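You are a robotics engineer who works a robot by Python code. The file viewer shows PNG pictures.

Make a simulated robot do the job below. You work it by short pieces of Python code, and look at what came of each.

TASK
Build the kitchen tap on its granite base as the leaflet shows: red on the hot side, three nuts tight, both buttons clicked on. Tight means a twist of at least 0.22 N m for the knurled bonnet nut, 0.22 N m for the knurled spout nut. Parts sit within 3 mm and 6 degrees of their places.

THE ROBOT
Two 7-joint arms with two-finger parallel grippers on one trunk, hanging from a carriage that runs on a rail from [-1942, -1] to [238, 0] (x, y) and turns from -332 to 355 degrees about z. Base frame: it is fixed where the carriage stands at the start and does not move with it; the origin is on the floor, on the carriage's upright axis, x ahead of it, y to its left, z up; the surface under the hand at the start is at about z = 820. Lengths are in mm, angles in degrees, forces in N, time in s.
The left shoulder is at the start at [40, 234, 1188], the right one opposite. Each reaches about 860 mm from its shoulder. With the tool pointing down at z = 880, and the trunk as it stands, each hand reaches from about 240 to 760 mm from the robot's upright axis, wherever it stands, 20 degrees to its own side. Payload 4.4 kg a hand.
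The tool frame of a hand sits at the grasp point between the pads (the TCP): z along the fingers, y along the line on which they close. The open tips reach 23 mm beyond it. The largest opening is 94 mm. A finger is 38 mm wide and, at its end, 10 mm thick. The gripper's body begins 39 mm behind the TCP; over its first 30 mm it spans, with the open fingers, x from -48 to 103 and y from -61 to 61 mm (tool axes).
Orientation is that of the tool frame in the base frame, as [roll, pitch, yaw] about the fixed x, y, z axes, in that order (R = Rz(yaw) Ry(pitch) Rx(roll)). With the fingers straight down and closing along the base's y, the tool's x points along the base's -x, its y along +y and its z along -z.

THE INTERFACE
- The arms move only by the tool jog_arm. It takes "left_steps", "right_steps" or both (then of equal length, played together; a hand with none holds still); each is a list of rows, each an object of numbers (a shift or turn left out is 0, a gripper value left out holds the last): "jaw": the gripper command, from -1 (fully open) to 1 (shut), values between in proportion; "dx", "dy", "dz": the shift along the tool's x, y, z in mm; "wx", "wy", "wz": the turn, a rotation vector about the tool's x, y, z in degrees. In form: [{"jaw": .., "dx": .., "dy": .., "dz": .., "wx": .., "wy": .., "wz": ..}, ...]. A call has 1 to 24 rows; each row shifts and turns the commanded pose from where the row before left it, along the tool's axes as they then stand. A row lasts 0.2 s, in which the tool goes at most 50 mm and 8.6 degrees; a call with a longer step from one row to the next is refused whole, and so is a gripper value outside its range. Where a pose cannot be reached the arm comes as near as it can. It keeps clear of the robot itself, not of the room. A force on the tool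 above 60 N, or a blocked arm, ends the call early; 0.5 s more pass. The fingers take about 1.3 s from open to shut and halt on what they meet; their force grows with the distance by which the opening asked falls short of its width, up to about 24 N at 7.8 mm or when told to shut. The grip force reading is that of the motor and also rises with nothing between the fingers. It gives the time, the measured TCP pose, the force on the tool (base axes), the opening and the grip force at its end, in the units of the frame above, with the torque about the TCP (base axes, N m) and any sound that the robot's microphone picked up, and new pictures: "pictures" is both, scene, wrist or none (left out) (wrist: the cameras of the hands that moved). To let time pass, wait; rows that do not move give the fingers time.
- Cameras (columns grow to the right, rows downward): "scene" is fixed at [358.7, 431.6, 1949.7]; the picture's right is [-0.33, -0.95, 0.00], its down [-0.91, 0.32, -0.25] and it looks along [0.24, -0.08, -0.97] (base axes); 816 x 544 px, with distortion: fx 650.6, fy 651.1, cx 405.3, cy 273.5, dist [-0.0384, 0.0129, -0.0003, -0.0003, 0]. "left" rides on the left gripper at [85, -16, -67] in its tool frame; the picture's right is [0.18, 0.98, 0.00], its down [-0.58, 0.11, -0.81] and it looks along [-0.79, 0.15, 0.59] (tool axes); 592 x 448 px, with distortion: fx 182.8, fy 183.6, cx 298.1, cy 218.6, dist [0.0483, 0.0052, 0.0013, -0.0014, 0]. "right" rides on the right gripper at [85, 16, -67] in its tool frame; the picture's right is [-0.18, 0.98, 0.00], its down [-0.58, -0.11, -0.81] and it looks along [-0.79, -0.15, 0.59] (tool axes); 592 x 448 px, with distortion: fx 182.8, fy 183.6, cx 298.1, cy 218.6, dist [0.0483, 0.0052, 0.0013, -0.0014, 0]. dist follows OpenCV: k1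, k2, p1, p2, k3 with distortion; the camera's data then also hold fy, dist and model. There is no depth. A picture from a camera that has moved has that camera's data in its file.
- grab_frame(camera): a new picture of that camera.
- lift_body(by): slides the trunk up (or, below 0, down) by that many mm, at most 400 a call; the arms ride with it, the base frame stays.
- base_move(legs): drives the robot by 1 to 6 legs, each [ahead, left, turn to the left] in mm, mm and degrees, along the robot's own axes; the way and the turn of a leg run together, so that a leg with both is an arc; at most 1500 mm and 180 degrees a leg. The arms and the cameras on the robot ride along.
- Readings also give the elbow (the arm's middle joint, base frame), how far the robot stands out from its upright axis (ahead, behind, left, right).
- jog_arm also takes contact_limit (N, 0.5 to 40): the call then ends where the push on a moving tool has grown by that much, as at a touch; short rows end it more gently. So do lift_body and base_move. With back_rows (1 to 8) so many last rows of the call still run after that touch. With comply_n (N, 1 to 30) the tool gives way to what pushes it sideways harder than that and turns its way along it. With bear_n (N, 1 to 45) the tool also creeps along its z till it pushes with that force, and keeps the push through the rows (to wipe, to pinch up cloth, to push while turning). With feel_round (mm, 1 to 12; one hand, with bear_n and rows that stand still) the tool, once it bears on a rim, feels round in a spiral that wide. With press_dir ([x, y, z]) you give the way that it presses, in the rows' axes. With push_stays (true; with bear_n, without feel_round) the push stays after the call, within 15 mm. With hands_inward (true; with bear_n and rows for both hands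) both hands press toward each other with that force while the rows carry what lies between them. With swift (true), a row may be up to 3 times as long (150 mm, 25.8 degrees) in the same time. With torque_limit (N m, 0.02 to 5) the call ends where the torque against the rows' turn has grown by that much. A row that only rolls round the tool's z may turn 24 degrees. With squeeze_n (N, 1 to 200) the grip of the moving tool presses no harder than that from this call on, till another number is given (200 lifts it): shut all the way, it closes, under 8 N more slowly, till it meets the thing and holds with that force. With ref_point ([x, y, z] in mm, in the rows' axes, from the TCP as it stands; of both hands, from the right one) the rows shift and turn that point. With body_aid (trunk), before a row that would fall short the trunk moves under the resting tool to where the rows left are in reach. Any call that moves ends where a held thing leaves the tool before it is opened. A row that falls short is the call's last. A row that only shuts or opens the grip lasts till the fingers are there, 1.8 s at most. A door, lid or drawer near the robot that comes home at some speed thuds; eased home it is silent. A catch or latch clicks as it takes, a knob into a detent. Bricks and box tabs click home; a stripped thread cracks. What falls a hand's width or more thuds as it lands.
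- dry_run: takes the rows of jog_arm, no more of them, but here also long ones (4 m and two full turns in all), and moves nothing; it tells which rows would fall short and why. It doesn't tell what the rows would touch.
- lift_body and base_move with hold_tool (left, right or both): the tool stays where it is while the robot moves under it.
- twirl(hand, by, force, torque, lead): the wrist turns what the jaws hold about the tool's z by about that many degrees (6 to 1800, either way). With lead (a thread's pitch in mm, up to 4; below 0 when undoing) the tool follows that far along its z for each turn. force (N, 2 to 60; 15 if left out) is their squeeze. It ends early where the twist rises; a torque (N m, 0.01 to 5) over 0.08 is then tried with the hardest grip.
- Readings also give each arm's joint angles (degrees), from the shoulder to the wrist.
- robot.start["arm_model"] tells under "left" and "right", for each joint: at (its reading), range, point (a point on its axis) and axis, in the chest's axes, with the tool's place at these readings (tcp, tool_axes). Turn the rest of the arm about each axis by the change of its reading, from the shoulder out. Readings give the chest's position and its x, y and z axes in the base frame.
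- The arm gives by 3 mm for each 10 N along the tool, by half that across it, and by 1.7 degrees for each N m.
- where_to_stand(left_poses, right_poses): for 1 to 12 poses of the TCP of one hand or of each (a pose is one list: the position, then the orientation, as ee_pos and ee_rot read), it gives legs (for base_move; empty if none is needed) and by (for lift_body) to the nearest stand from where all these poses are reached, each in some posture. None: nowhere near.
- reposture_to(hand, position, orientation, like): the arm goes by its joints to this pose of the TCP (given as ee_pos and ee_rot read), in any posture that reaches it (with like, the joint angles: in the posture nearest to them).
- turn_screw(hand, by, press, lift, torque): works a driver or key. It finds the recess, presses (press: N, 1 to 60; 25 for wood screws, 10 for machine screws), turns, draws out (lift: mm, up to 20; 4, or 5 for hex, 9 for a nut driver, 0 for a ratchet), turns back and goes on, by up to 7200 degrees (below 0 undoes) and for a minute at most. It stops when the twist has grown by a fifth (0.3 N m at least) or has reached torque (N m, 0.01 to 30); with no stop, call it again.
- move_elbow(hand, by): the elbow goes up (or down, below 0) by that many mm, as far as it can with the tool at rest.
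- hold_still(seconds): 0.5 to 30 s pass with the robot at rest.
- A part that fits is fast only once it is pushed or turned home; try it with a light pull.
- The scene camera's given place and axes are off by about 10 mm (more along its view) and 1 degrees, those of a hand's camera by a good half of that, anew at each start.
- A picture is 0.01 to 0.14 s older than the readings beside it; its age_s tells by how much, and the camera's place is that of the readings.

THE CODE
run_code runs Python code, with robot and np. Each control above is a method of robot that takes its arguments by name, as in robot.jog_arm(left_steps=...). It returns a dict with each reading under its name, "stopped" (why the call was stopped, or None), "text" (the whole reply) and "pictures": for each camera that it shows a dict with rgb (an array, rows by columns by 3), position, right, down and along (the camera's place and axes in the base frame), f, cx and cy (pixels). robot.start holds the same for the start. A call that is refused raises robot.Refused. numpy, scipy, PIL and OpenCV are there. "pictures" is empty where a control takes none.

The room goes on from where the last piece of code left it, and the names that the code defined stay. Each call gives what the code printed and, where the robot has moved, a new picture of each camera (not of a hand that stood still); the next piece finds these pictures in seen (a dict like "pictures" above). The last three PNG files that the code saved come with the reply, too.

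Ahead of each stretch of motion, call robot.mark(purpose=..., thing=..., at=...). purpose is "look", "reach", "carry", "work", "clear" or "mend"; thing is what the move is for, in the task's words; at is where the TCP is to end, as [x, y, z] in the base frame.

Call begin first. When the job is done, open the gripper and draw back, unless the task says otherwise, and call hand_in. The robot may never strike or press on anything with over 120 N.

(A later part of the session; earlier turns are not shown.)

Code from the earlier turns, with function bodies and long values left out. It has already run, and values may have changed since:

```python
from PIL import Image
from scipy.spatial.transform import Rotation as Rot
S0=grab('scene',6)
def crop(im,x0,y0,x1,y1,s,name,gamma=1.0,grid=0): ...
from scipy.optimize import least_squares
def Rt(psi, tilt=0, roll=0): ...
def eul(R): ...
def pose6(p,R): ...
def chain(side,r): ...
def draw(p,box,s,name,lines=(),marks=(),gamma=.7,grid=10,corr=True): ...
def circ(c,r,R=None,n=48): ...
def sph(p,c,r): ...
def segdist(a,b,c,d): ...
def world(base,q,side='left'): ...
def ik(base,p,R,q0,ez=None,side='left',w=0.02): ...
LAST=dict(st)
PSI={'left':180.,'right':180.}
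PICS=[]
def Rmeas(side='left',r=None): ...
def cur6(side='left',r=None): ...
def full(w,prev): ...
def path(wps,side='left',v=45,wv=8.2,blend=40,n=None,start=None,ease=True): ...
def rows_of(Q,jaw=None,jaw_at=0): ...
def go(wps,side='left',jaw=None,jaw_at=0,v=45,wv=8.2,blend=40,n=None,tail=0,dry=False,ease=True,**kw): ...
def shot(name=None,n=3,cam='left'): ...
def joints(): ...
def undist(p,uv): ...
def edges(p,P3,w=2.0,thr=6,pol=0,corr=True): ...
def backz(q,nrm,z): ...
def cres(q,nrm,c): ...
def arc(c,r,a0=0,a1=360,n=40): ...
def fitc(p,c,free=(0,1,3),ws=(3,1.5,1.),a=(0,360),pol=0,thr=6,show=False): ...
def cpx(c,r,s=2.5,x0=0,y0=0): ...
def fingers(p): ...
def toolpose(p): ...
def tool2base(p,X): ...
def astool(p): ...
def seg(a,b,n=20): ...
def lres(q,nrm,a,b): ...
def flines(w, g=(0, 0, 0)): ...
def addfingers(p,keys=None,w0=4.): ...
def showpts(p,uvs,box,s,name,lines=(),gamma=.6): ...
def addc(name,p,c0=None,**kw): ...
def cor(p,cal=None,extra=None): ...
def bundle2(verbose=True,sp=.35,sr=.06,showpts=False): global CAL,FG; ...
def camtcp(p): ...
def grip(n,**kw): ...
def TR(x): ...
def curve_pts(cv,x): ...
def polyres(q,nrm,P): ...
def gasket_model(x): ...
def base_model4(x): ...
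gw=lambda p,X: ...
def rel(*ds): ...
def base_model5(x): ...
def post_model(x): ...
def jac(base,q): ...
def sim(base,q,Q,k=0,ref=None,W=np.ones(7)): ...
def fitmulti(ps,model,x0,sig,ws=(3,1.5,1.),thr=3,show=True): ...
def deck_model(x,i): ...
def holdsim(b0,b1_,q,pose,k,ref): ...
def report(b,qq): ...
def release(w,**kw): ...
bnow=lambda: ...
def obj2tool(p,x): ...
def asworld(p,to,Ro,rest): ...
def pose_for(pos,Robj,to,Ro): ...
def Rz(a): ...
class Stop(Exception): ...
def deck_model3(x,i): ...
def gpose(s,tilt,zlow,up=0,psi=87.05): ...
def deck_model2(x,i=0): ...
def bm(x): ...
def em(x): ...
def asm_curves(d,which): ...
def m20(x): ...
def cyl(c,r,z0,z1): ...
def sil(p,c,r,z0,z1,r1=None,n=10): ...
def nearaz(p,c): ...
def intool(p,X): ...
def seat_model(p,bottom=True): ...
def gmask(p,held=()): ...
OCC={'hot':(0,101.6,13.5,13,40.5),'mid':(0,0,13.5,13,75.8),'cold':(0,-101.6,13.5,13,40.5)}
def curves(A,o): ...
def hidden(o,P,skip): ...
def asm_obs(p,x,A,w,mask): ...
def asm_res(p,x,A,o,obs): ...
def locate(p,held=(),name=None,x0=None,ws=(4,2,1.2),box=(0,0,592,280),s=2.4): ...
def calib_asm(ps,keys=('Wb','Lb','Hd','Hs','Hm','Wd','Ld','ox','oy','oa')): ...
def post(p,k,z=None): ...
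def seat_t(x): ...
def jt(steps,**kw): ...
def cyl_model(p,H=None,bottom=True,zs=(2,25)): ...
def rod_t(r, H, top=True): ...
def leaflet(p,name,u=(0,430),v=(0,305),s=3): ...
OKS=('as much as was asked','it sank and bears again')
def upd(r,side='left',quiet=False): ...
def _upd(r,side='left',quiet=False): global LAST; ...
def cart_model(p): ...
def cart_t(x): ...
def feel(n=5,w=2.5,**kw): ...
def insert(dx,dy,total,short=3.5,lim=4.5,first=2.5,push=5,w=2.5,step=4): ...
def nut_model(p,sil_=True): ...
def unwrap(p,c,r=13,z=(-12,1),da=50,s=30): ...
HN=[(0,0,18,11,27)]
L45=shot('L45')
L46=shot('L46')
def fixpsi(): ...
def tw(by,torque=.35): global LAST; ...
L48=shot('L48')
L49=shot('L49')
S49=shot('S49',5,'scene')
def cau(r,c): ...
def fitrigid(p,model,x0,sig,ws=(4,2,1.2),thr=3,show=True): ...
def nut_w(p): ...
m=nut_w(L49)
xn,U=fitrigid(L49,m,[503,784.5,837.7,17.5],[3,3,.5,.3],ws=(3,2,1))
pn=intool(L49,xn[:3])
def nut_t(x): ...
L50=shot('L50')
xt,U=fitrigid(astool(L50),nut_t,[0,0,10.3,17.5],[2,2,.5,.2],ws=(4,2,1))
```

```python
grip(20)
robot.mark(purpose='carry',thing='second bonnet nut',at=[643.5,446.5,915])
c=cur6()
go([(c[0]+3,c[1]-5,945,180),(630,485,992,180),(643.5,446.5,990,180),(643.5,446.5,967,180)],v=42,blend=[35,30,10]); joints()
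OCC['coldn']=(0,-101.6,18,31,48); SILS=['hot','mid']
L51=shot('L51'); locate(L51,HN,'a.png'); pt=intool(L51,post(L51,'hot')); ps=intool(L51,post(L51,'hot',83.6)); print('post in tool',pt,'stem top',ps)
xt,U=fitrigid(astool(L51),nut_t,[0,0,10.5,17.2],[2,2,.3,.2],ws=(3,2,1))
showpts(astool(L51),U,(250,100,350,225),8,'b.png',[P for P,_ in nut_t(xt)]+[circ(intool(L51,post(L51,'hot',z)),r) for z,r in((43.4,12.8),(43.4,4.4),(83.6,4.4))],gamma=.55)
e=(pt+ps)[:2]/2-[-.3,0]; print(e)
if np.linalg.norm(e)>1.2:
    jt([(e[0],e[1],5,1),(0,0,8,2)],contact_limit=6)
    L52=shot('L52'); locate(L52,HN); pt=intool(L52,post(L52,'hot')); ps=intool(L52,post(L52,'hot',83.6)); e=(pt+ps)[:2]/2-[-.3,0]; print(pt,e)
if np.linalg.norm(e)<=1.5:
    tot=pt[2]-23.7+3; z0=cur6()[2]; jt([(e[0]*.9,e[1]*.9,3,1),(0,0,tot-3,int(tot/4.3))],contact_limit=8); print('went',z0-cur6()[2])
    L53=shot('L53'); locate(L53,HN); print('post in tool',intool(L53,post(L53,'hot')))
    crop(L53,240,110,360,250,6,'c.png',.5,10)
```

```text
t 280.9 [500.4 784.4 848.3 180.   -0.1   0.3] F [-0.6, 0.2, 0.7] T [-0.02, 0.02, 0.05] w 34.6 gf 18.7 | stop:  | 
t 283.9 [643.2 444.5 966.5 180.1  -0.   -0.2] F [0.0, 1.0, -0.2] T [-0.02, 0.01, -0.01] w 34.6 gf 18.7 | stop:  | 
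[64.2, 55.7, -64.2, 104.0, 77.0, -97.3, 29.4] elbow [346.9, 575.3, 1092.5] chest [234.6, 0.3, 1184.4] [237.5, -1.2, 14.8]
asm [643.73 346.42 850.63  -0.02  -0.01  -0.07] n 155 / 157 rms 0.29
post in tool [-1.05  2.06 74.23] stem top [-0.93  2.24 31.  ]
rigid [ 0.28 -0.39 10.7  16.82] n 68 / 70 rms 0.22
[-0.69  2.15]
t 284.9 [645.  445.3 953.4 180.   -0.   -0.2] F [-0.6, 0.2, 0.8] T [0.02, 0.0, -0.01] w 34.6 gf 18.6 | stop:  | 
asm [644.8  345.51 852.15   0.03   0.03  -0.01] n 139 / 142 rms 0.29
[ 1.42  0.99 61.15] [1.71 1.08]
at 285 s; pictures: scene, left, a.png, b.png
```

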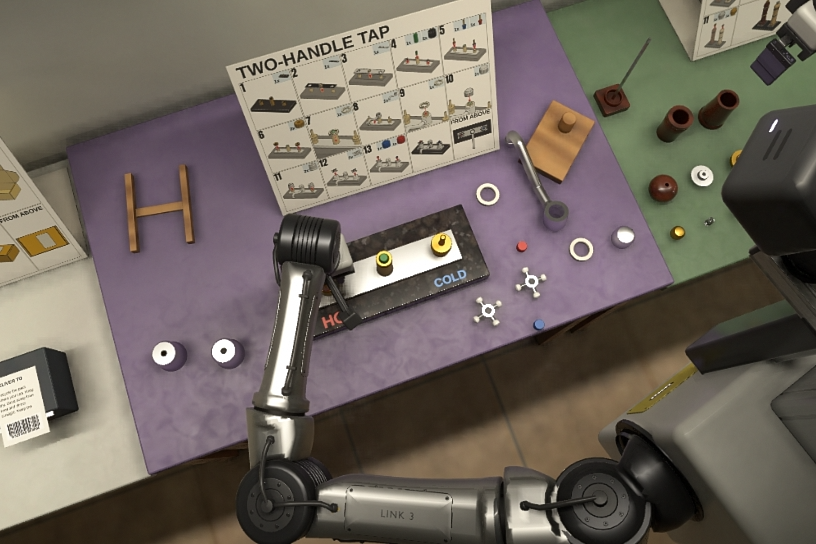

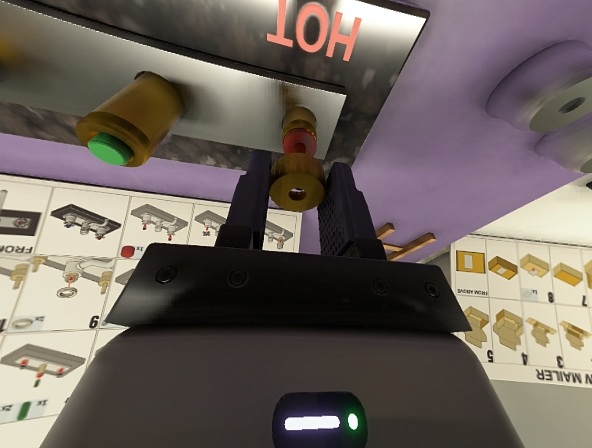

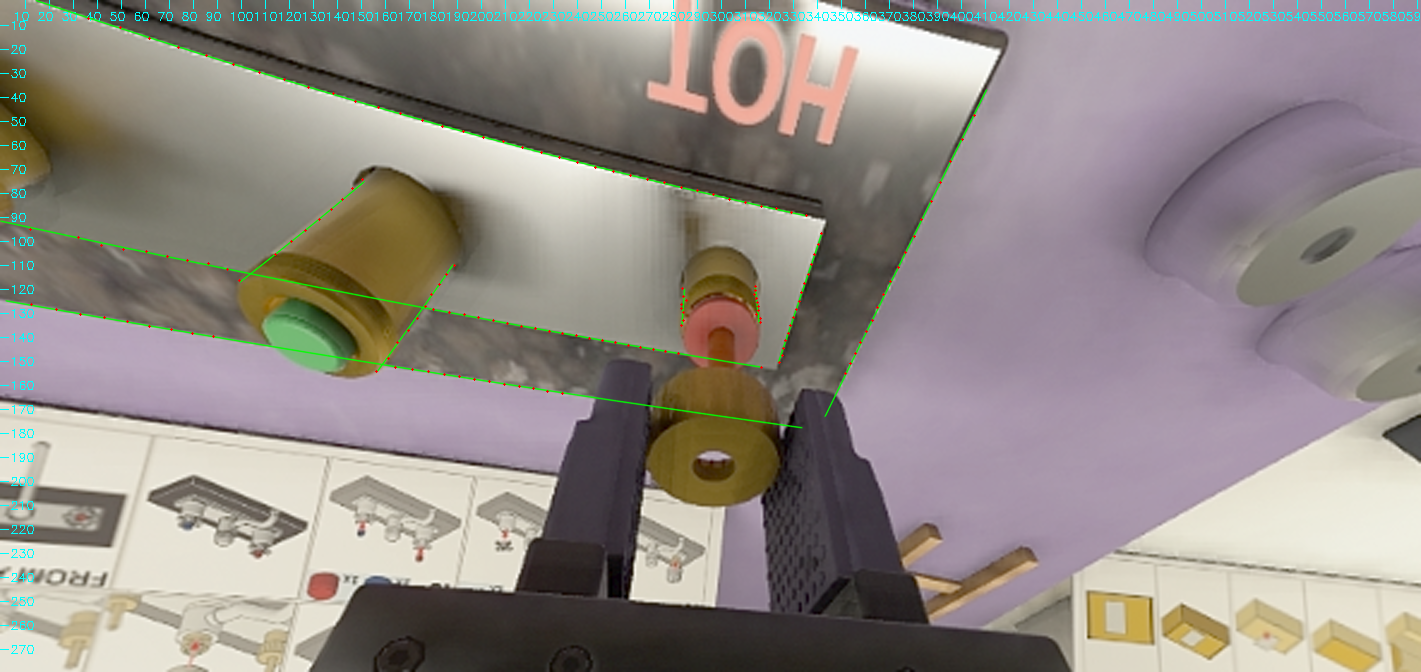

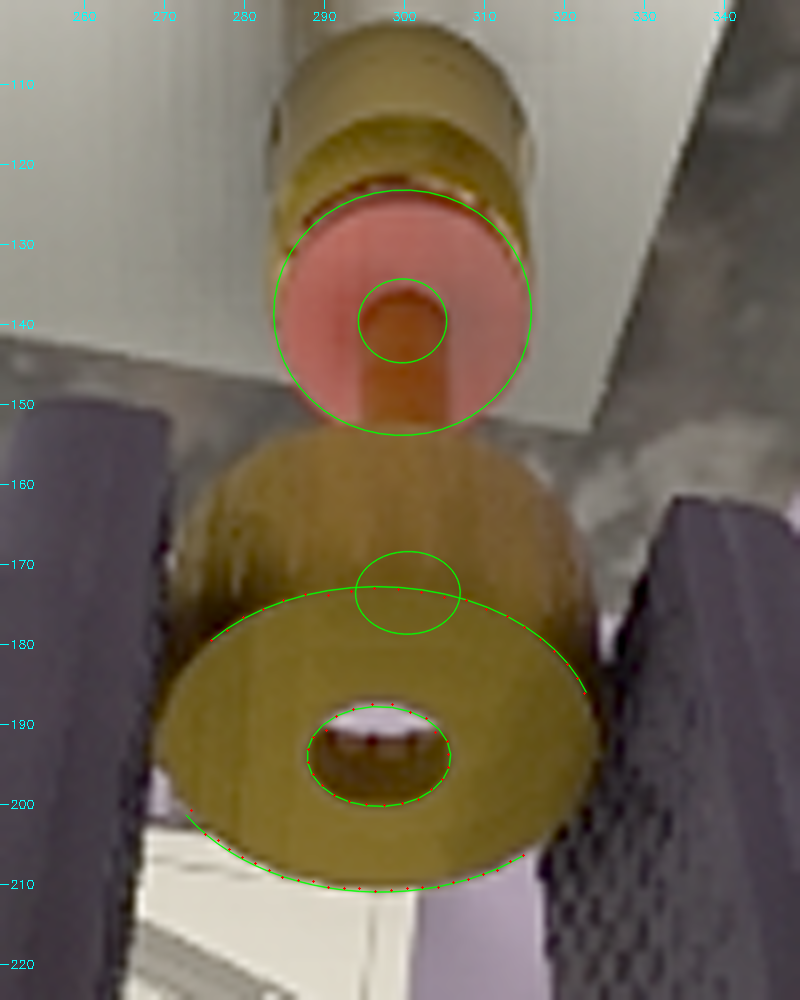

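```python
tot=pt[2]-23.7+3; z0=cur6()[2]; jt([(.7,1.1,1,1),(0,0,tot-1,10)],contact_limit=8); print('went',z0-cur6()[2])
L53=shot('L53'); locate(L53,HN); pt=intool(L53,post(L53,'hot')); print('post in tool',pt)
crop(L53,240,110,360,250,6,'c.png',.5,10)
```

```text
t 287.8 [645.  447.4 918.4 180.   -0.1  -0.1] F [0.4, -0.3, -1.0] T [0.03, 0.0, -0.02] w 34.6 gf 18.9 | stop: stopped in row 11 (left hand): the force on the tool changed by as much as was asked | 
went 35.0
asm [643.05 344.29 850.57  -0.13   0.1   -0.26] n 95 / 95 rms 0.22
post in tool [ 1.13 -0.93 28.07]
at 288 s; pictures: scene, left, c.png
```

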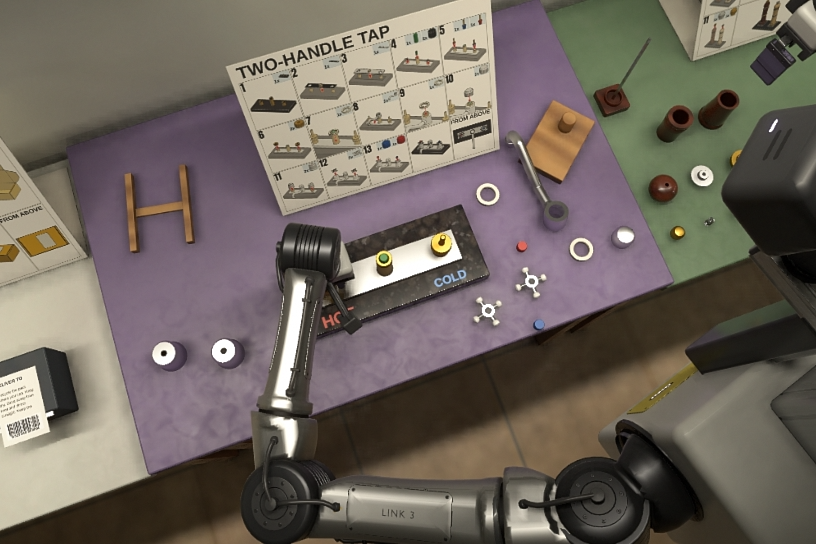

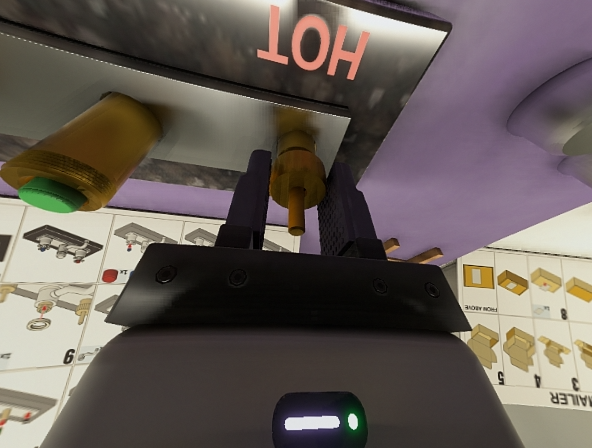

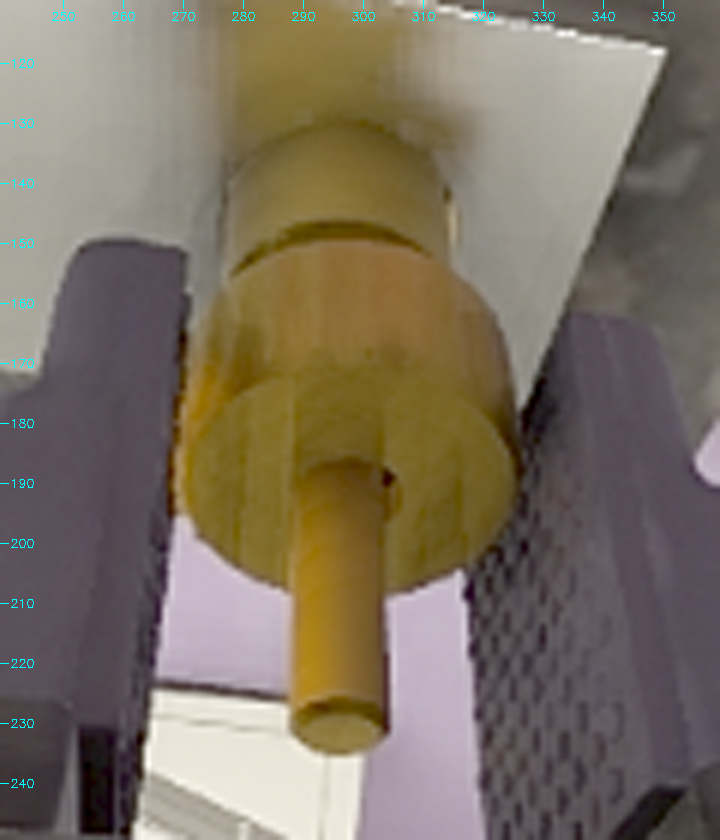

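```python
def nut_tt(x):
    R=Rot.from_euler('y',x[3],degrees=True).as_matrix(); cs=[arc([0,0,.5],17,125,160,10),arc([0,0,.5],17,200,235,10),arc([0,0,0],16.5,-55,55,20),arc([0,0,x[4]],17.3,-55,55,20),arc([0,0,0],5.4,60,130,8)]
    return [(c@R.T+x[:3],0) for c in cs]
for p,x0 in ((L51,[.4,-.3,10.6,0,16]),(L52,[.4,-.3,10.6,0,16]),(L53,[1.3,0,11.8,0,16]),(L46,[-.5,0,10.5,0,16])):
    xt,U=fitrigid(astool(p),nut_tt,x0,[2,1,1,4,.3],ws=(2,1.3,1))
    if p is L53: showpts(astool(p),U,(250,125,345,240),8,'a.png',[P for P,_ in nut_tt(xt)],gamma=.5)
a=crop(L52,255,125,340,240,7,None,.5,10); b=crop(L53,255,125,340,240,7,None,.5,10); Image.fromarray(np.hstack([a,b])).save('b.png')
```

```text
rigid [ 0.47 -0.46 10.48  1.53 16.12] n 69 / 71 rms 0.23
rigid [ 0.32 -0.44 10.64  1.29 16.15] n 68 / 68 rms 0.25
rigid [ 2.03 -0.3  10.65  0.96 16.27] n 64 / 67 rms 0.24
rigid [ 0.4  -0.32  9.35  0.93 16.28] n 64 / 66 rms 0.24
at 288 s; pictures: a.png, b.png
```

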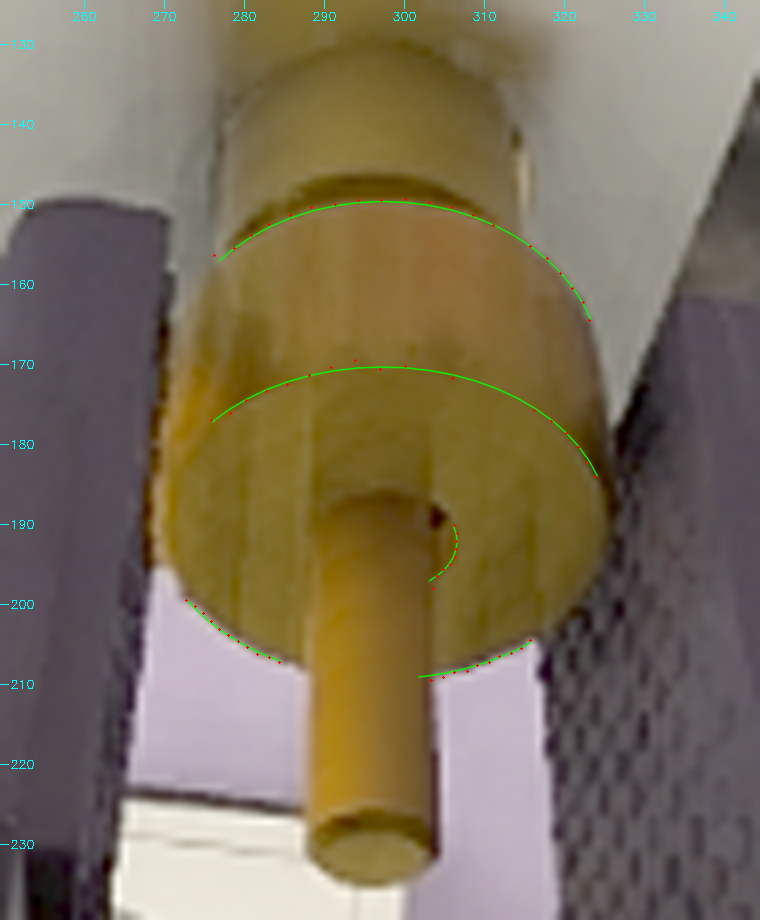

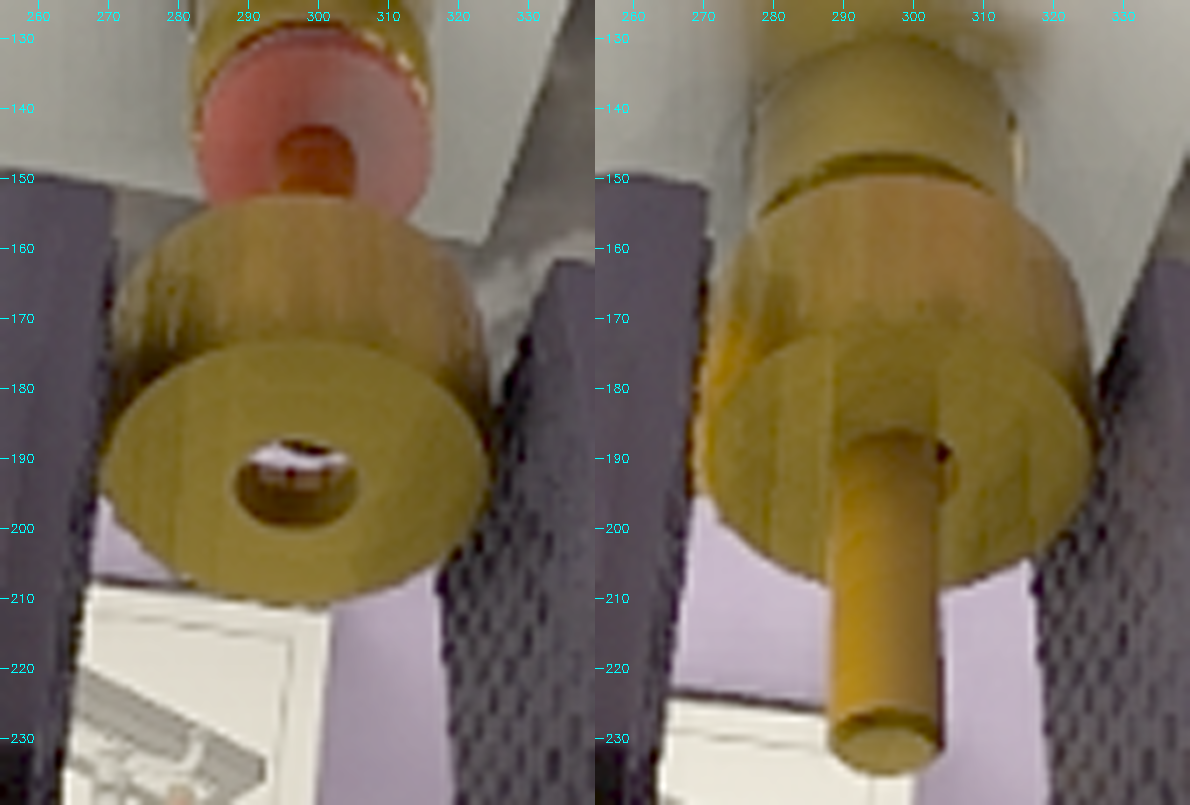

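```python
z0=cur6()[2]; jt([(-.9,-.65,-.3,1),(0,0,7,4)],contact_limit=7); print('went',z0-cur6()[2])
L54=shot('L54'); locate(L54,HN); pt=intool(L54,post(L54,'hot')); print('post in tool',pt)
xt,U=fitrigid(astool(L54),nut_tt,[2,-.3,10.6,1,16.2],[2,1,1,4,.3],ws=(2,1.3,1))
crop(L54,240,110,360,250,6,'c.png',.5,10)
```

```text
t 289.2 [645.3 445.2 919.3 180.1  -0.   -0.2] F [-0.3, -0.3, 0.1] T [0.02, 0.02, -0.02] w 34.6 gf 19.2 | stop: stopped in row 4 (left hand): the force on the tool changed by as much as was asked | 
went -0.8999999999999773
asm [643.66 345.43 851.17  -0.03   0.07  -0.17] n 95 / 96 rms 0.23
post in tool [ 1.63 -0.24 27.85]
rigid [ 2.21 -0.33 10.37  1.31 16.34] n 63 / 67 rms 0.22
at 289 s; pictures: scene, c.png
```

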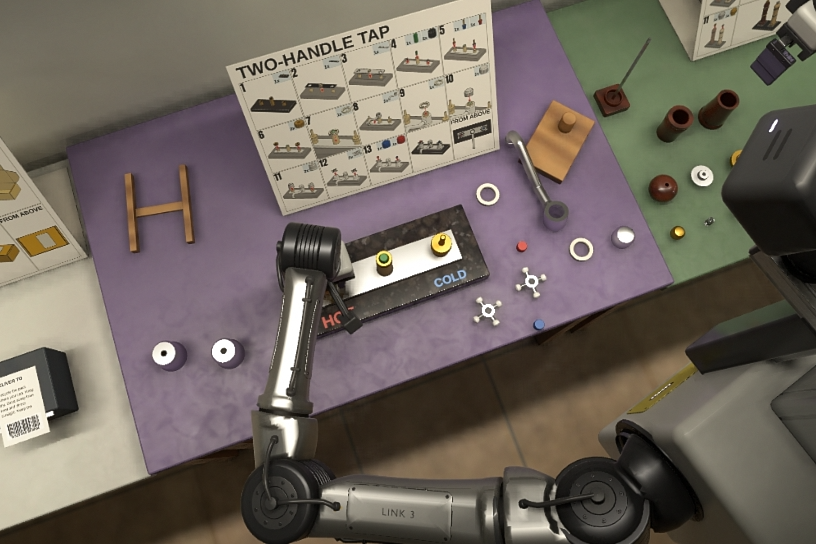

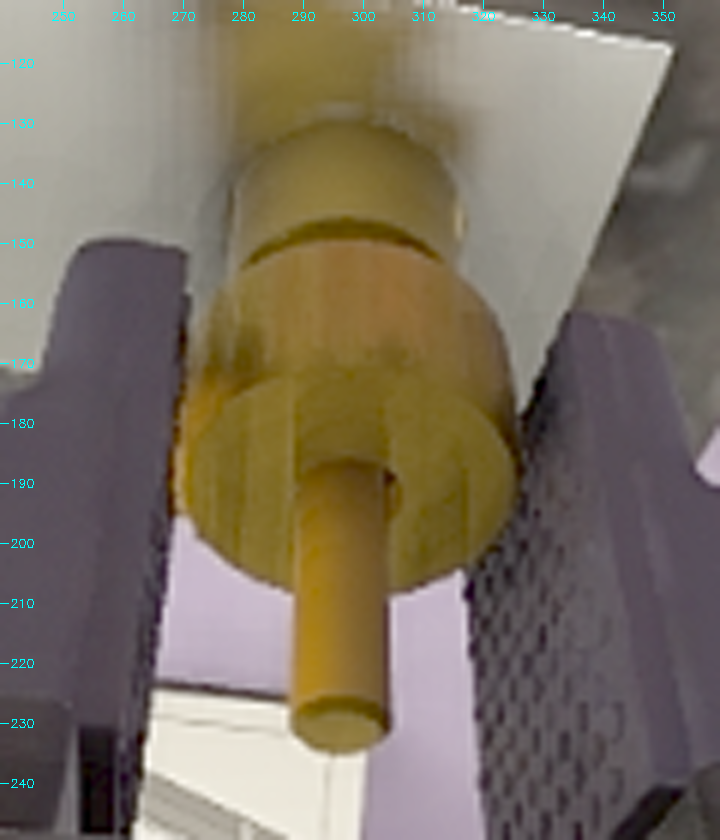

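```python
upd(robot.jog_arm(left_steps=[{'jaw':1-44/47.},{'dx':1.5,'dy':-.2,'dz':1.0},{'dx':0}]))
L55=shot('L55'); locate(L55,HN); pt=intool(L55,post(L55,'hot')); print('post in tool',pt)
xt,U=fitrigid(astool(L55),nut_tt,[pt[0],pt[1],pt[2]-15.5,0,16.2],[1,1,3,4,.3],ws=(5,2,1))
showpts(astool(L55),U,(250,125,345,240),8,'a.png',[P for P,_ in nut_tt(xt)],gamma=.5)
```

```text
t 290.3 [645.2 448.1 919.  180.1  -0.   -0.2] F [0.4, 0.2, 0.6] T [-0.02, 0.03, 0.04] w 44.4 gf 0.0 | stop:  | 
asm [644.2  345.95 851.87   0.06   0.04  -0.01] n 94 / 95 rms 0.28
post in tool [ 0.99 -1.19 26.09]
rigid [ 1.81 -0.96 12.07  0.78 16.37] n 65 / 66 rms 0.20
at 290 s; pictures: scene, left, a.png
```

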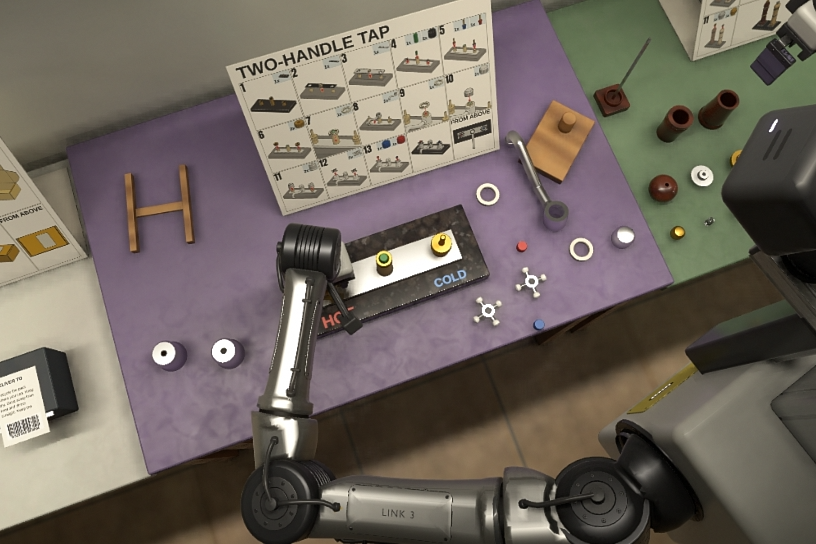

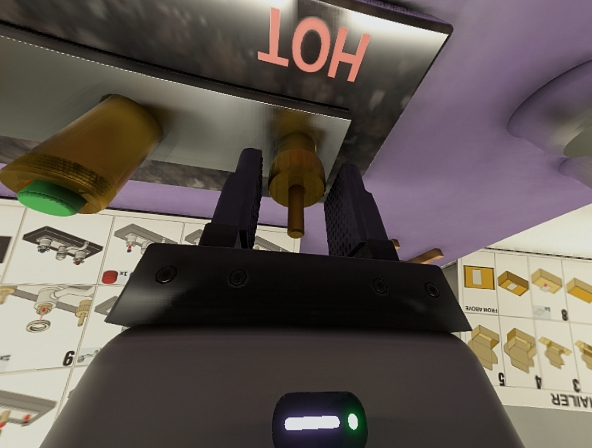

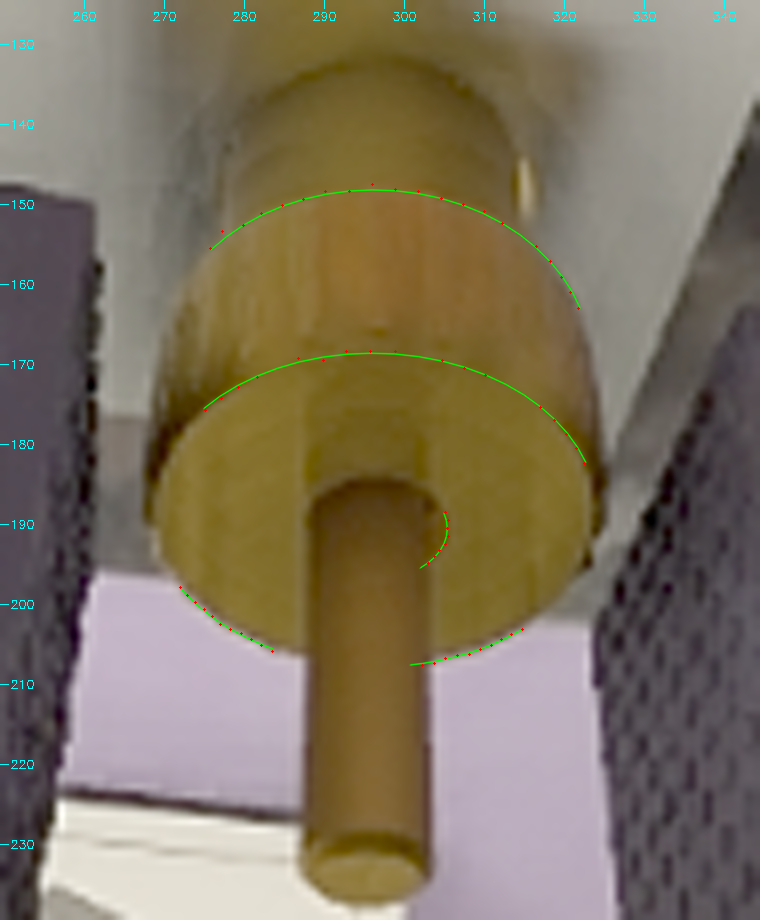

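```python
print(cur6(), OKS, OCC, SILS)
```

```text
[645.2 448.1 919.  180.1  -0.   -0.2] ('as much as was asked', 'it sank and bears again') {'hot': (0, 101.6, 13.5, 13, 43.5), 'mid': (0, 0, 13.5, 13, 80), 'cold': (0, -101.6, 13.5, 13, 43.5), 'hots': (0, 101.6, 4.5, 43, 84), 'colds': (0, -101.6, 4.5, 43, 84), 'coldn': (0, -101.6, 18, 31, 48)} ['hot', 'mid']
at 290 s; pictures: none, as the robot has not moved
```

```python
robot.mark(purpose='work',thing='hot bonnet nut',at=[644,447,911])
jt([(1.0,-1.1,2.3,1)])
r=tw(1800); print(r['text'][:900]); print(cur6())
```

```text
t 291.0 [642.5 446.4 915.1 180.1  -0.   -0.2] F [-0.1, 0.7, 0.1] T [0.03, -0.03, 0.02] w 44.4 gf 0.1 | stop:  | 
t 352.3 [642.9 446.8 910.8  -0.9   0.6   0. ] F [0.0, -0.1, 0.6] T [-0.04, -0.02, 0.0] w 53.5 gf 0.1 | stop:  | fingers rolled: 1080.0 ; strokes: 7
[55.7, 54.4, -61.1, 102.1, 70.9, -93.2, -153.8]
t: 352.3
left_ee_pos: [642.9, 446.8, 910.8]
left_ee_rot: [180.0, -0.6, -0.9]
left_force: [0.0, -0.1, 0.6]
left_mean force: [-0.08, -0.21, 0.04]
left_wrist_torque: [-0.04, -0.02, 0.0]
left_grip_width: 53.5
left_gripper_force: 0.1
left_joint angles: [55.7, 54.4, -61.1, 102.1, 70.9, -93.2, -153.8]
left_elbow: [337.1, 571.0, 1060.9]
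right_ee_pos: [670.2, -276.2, 1165.1]
right_ee_rot: [-180.0, 0.1, -165.1]
right_force: [-0.3, -0.5, -0.6]
right_mean force: [0.04, -0.21, -0.19]
right_wrist_torque: [-0.01, -0.03, 0.0]
right_grip_width: 94.0
right_gripper_force: 0.0
right_joint angles: [102.9, 79.4, -76.8, 126.8, -71.9, 109.0, -129.3]
right_elbow: [520.2, -542.5, 1211.3]
trunk travel left (down, up): [-321.0, 449.0]
robot x, y, heading: [237.6, -1.2, 14.8]
stands out: [624.0, 94.0, 604.0, 669.0]
chest position: [234.9, 0.4, 1184.3]
chest axes: [[0.9661, 0.2583, 0.0], [-0.2583, 0.9661, 0.0], [0.0,
[642.9 446.8 910.8  -0.9   0.6   0. ]
at 352 s; pictures: scene, left
```

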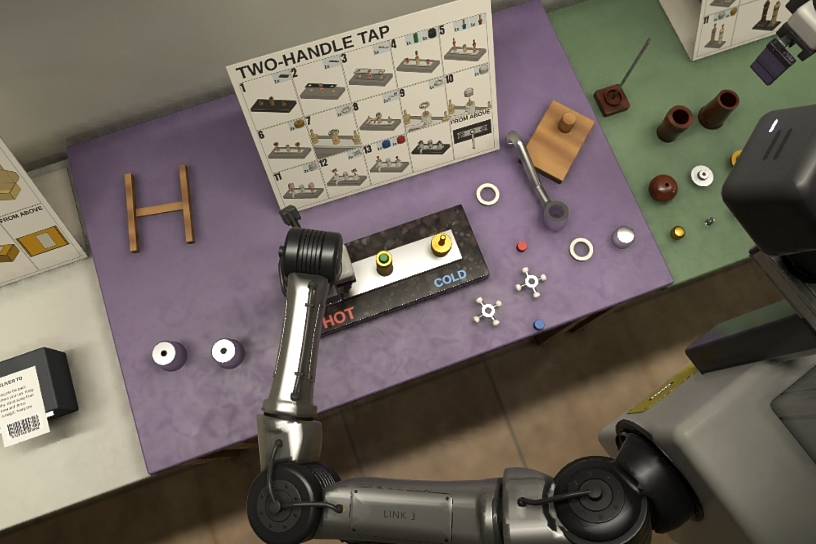

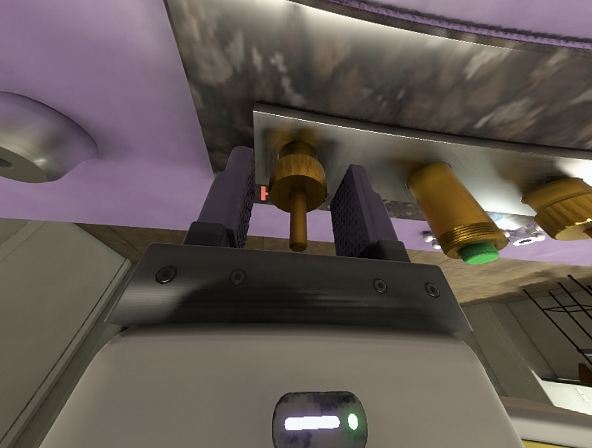

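```python
r=tw(1080); print(r['stopped']); print(r['text'][-900:]); print(cur6())
```

```text
t 388.5 [642.4 446.  909.8 134.2  -0.5  -0.1] F [-0.1, -0.5, -0.2] T [0.01, -0.04, -0.02] w 53.5 gf 0.1 | stop: the twist at the wrist rose to the torque asked for | fingers rolled: 185.0 ; strokes: 4 ; stopped: the twist at the wrist rose to the torque asked for
[45.0, 49.3, -44.9, 101.7, 64.2, -101.9, -22.5]
the twist at the wrist rose to the torque asked for
-0.2]
left_mean force: [0.3, -0.09, 0.18]
left_wrist_torque: [0.01, -0.04, -0.02]
left_grip_width: 53.5
left_gripper_force: 0.1
left_joint angles: [45.0, 49.3, -44.9, 101.7, 64.2, -101.9, -22.5]
left_elbow: [339.2, 551.0, 1014.6]
right_ee_pos: [670.2, -276.2, 1165.1]
right_ee_rot: [-180.0, 0.1, -165.1]
right_force: [-0.6, -0.4, 0.0]
right_mean force: [0.07, 0.23, 0.01]
right_wrist_torque: [0.0, 0.03, -0.01]
right_grip_width: 94.0
right_gripper_force: 0.1
right_joint angles: [102.9, 79.4, -76.8, 126.8, -71.9, 109.0, -129.3]
right_elbow: [520.2, -542.5, 1211.3]
trunk travel left (down, up): [-321.0, 449.0]
robot x, y, heading: [237.6, -1.2, 14.8]
stands out: [566.0, 94.0, 588.0, 669.0]
chest position: [234.9, 0.4, 1184.3]
chest axes: [[0.9661, 0.2583, 0.0], [-0.2583, 0.9661, 0.0], [0.0, 0.0, 1.0]]
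fingers rolled: 185.0
strokes: 4
stopped: the twist at the wrist rose to the torque asked for
[642.4 446.  909.8 134.2  -0.5  -0.1]
at 389 s; pictures: scene, left
```

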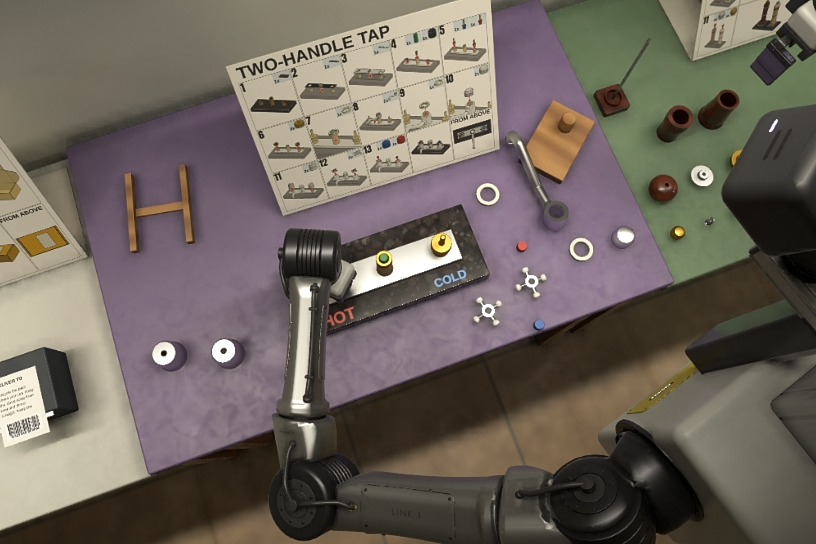

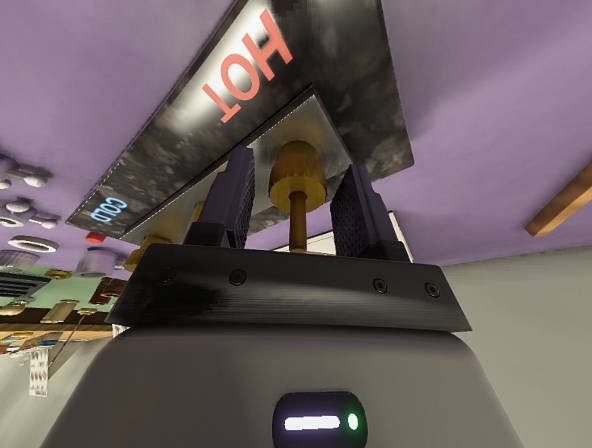

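```python
L56=shot('L56')
OCC['hotn']=(0,101.6,18,31,48)
print([ (p['name'],np.round(p['r']['left_ee_pos']).tolist()) for p in PICS if p['cam']=='left'])
crop(L56,200,60,400,260,5,'a.png')
```

```text
[('L1', [672.0, 345.0, 1165.0]), ('L2', [845.0, 619.0, 905.0]), ('L3', [841.0, 616.0, 857.0]), ('L4', [646.0, 260.0, 958.0]), ('L5', [643.0, 261.0, 933.0]), ('L6', [641.0, 260.0, 876.0]), ('L7', [782.0, 612.0, 988.0]), ('L8', [970.0, 582.0, 893.0]), ('L9', [969.0, 577.0, 850.0]), ('L10', [969.0, 578.0, 847.0]), ('L11', [939.0, 578.0, 879.0]), ('L12', [800.0, 579.0, 999.0]), ('L13', [887.0, 593.0, 888.0]), ('L14', [883.0, 595.0, 876.0]), ('L15', [646.0, 298.0, 958.0]), ('L16', [643.0, 303.0, 946.0]), ('L17', [644.0, 303.0, 945.0]), ('L18', [642.0, 299.0, 916.0]), ('L19', [643.0, 301.0, 880.0]), ('L20', [628.0, 380.0, 991.0]), ('L21', [630.0, 565.0, 860.0]), ('L22', [632.0, 566.0, 852.0]), ('L23', [632.0, 566.0, 852.0]), ('L24', [647.0, 447.0, 932.0]), ('L25', [646.0, 448.0, 921.0]), ('L26', [646.0, 447.0, 921.0]), ('L26b', [646.0, 447.0, 921.0]), ('L27', [645.0, 448.0, 917.0]), ('L28', [697.0, 623.0, 853.0]), ('L29', [644.0, 244.0, 929.0]), ('L30', [643.0, 243.0, 916.0]), ('L31', [503.0, 313.0, 873.0]), ('L32', [643.0, 344.0, 978.0]), ('L33', [644.0, 345.0, 972.0]), ('L35', [757.0, 419.0, 890.0]), ('L36', [644.0, 449.0, 950.0]), ('L37', [645.0, 448.0, 925.0]), ('L38', [700.0, 564.0, 889.0]), ('L39', [695.0, 562.0, 874.0]), ('L40', [646.0, 244.0, 952.0]), ('L41', [642.0, 242.0, 948.0]), ('L42', [642.0, 244.0, 926.0]), ('L43', [520.0, 366.0, 864.0]), ('L44', [524.0, 369.0, 848.0]), ('L45', [644.0, 245.0, 969.0]), ('L46', [643.0, 244.0, 914.0]), ('L47', [643.0, 244.0, 910.0]), ('L48', [643.0, 245.0, 909.0]), ('L49', [503.0, 784.0, 864.0]), ('L50', [502.0, 783.0, 848.0]), ('L51',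 [643.0, 444.0, 966.0]), ('L52', [645.0, 445.0, 953.0]), ('L53', [645.0, 447.0, 918.0]), ('L54', [645.0, 445.0, 919.0]), ('L55', [645.0, 448.0, 919.0]), ('L56', [642.0, 446.0, 910.0])]
at 389 s; pictures: a.png
```

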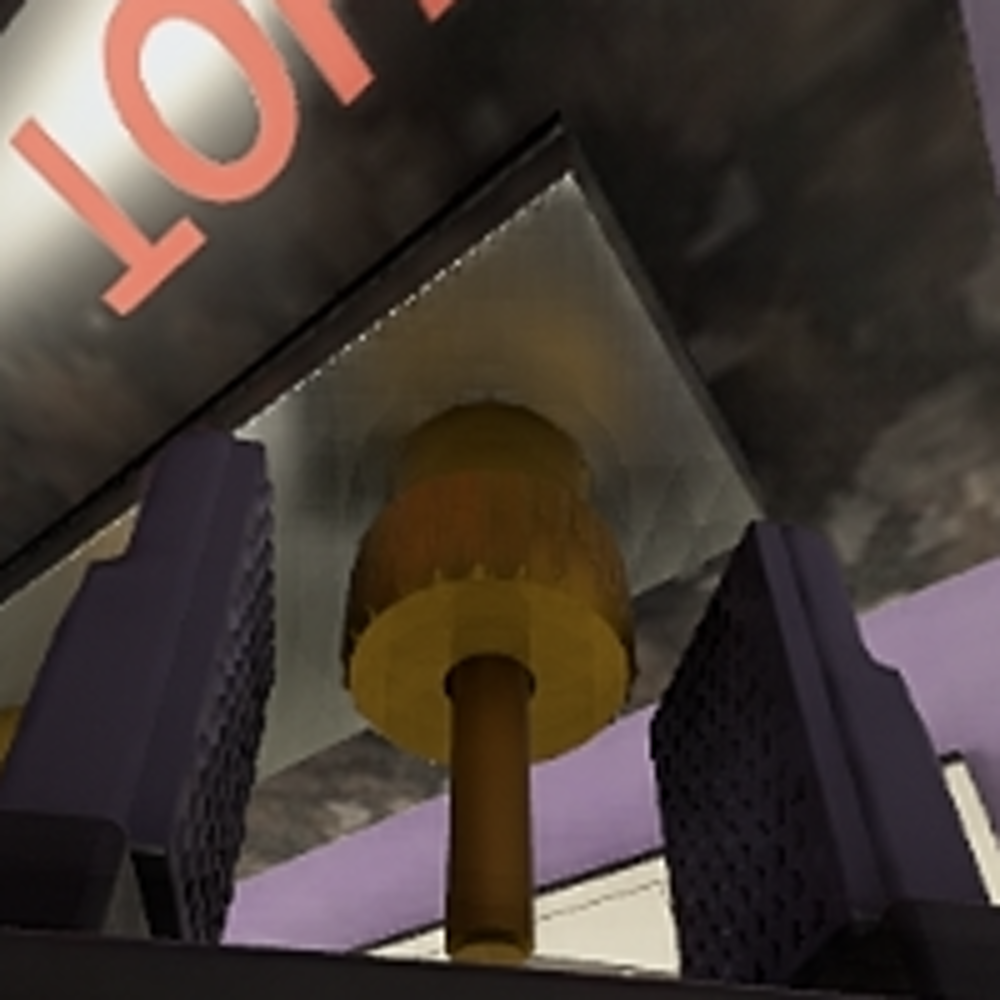

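```python
locate(L56,held=[(0,0,19,10,27)],name='a.png')
h=post(L56,'hot'); print('post top',h,intool(L56,h))
c,u=fitc(L56,[h[0],h[1],h[2]+7.4,17.],free=(2,3),show=True); print('nut top above post',c[2]-h[2],c[3])
for k in('L48',):
    p=[q for q in PICS if q['name']==k][0]
    hh=post(p,'cold') if 'asm' in p else None
    print(k,hh)
    if hh is not None:
        c,u=fitc(p,[hh[0],hh[1],hh[2]+7.4,17.],free=(2,3),show=True); print('nut top above post',c[2]-hh[2],c[3])
leaflet(S0,'b.png',u=(0,430),v=(0,200),s=3.5)
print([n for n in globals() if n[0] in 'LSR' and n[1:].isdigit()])
```

```text
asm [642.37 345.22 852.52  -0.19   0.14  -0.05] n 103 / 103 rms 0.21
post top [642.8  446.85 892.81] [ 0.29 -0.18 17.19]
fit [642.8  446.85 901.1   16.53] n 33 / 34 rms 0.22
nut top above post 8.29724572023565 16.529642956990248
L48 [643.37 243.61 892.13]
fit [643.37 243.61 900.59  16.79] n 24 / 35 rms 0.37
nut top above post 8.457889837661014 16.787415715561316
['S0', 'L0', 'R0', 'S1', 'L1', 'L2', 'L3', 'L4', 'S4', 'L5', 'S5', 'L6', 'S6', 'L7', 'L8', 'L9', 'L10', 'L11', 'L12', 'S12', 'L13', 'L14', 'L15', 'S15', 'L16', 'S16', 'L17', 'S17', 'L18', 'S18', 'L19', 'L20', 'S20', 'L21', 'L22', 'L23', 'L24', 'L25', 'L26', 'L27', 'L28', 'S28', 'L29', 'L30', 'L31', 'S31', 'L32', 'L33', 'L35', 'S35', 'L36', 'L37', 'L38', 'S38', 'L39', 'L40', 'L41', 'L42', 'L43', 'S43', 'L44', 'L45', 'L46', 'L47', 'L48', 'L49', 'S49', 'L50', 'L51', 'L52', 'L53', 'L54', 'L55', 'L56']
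at 389 s; pictures: a.png, b.png
```

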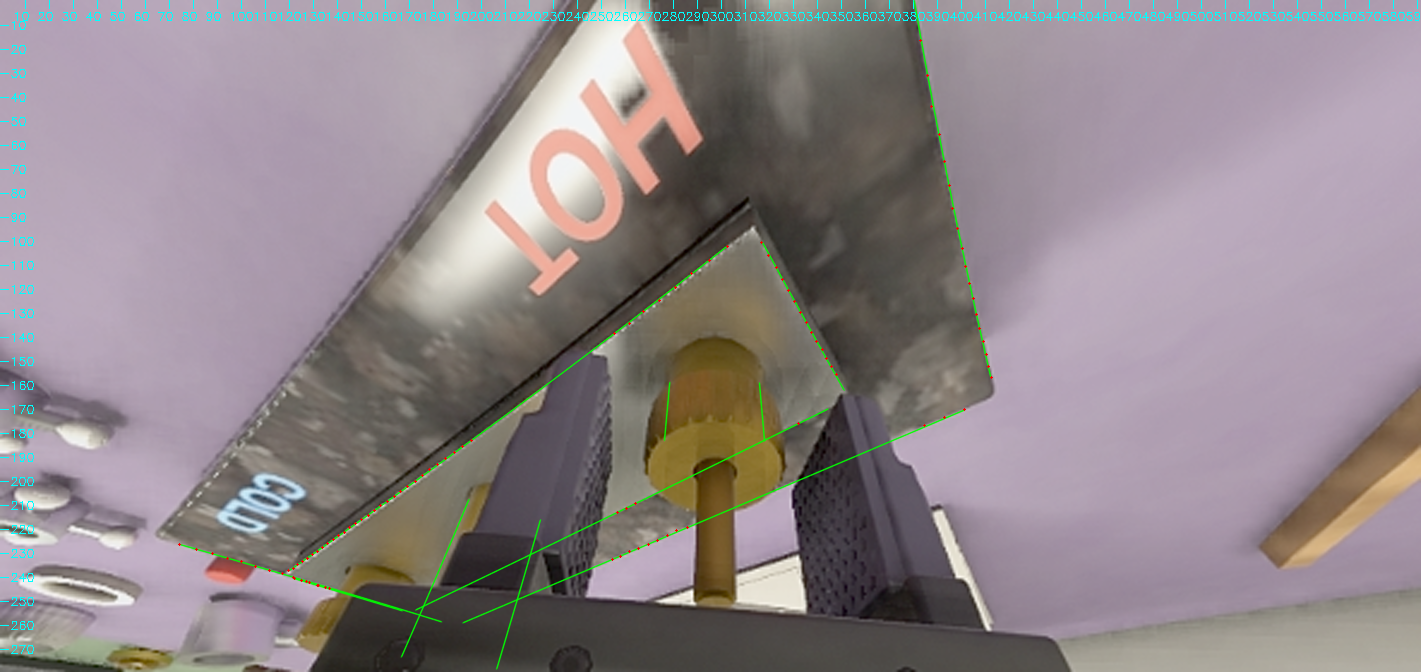

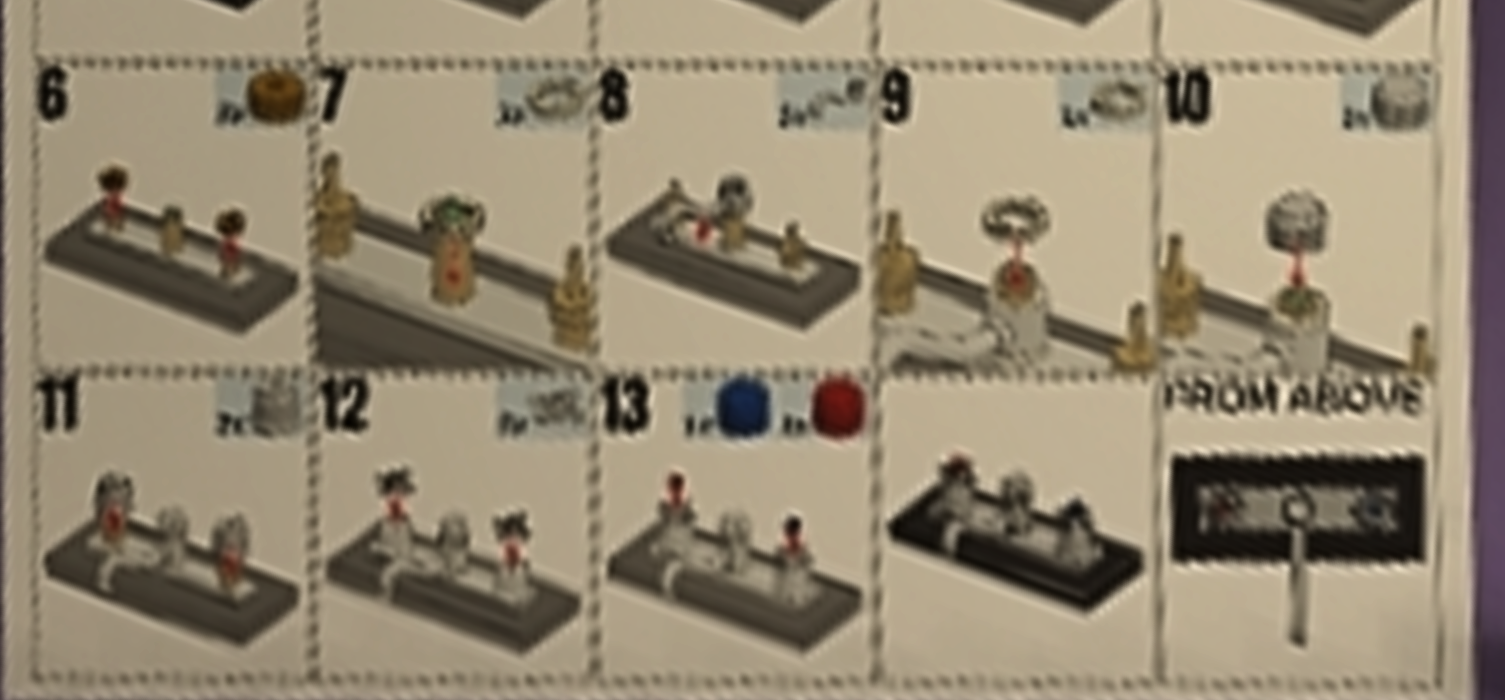

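```python
wps=[(642.6,446.3,975,140),(715,200,960,175),(722.6,117.7,905,180),(722.6,117.7,863,180)]
go(wps,jaw=62,jaw_at=2,dry=True,blend=[25,60,30])
```

```text
12 rows: every row is in reach
at 389 s; pictures: scene
```

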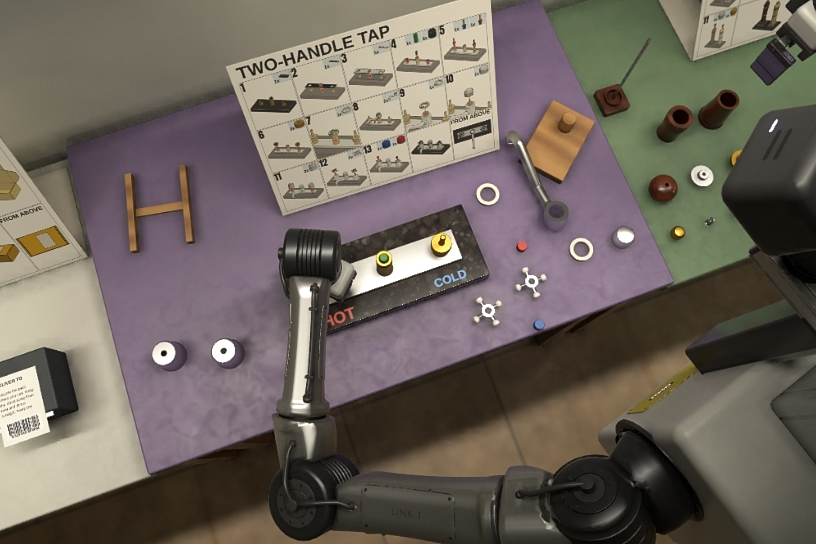

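```python
robot.mark(purpose='reach',thing='first white ring',at=[722.6,117.7,846.5])
wps=[(642.6,446.3,980,140),(715,200,962,175),(722.6,117.7,905,180),(722.6,117.7,863,180)]
go(wps,jaw=62,jaw_at=2,blend=[22,60,30],v=40); joints()
L57=shot('L57')
c,u=fitc(L57,[722.6,117.7,826.9,22],ws=(6,3,1.5,1),show=True); c2,u2=fitc(L57,[c[0],c[1],826.9,14],ws=(3,1.5,1),show=True)
showpts(L57,[u,u2],(200,60,400,260),5,'a.png',[circ(c[:3],c[3]),circ(c2[:3],c2[3])])
print(intool(L57,c[:3]))
```

```text
t 391.5 [722.2 116.3 861.  179.9  -0.   -0.4] F [0.1, -0.3, -0.8] T [0.02, 0.01, 0.02] w 61.5 gf 0.0 | stop:  | 
[62.8, 12.8, -78.9, 87.9, 63.2, -93.5, 56.7] elbow [522.9, 376.0, 1021.2] chest [234.9, 0.2, 1183.9] [237.6, -1.2, 14.8]
fit [722.2  117.81 826.9   21.16] n 41 / 41 rms 0.15
fit [722.33 117.71 826.9   14.73] n 36 / 37 rms 0.22
[ 0.54  0.59 34.3 ]
at 392 s; pictures: scene, left, a.png
```

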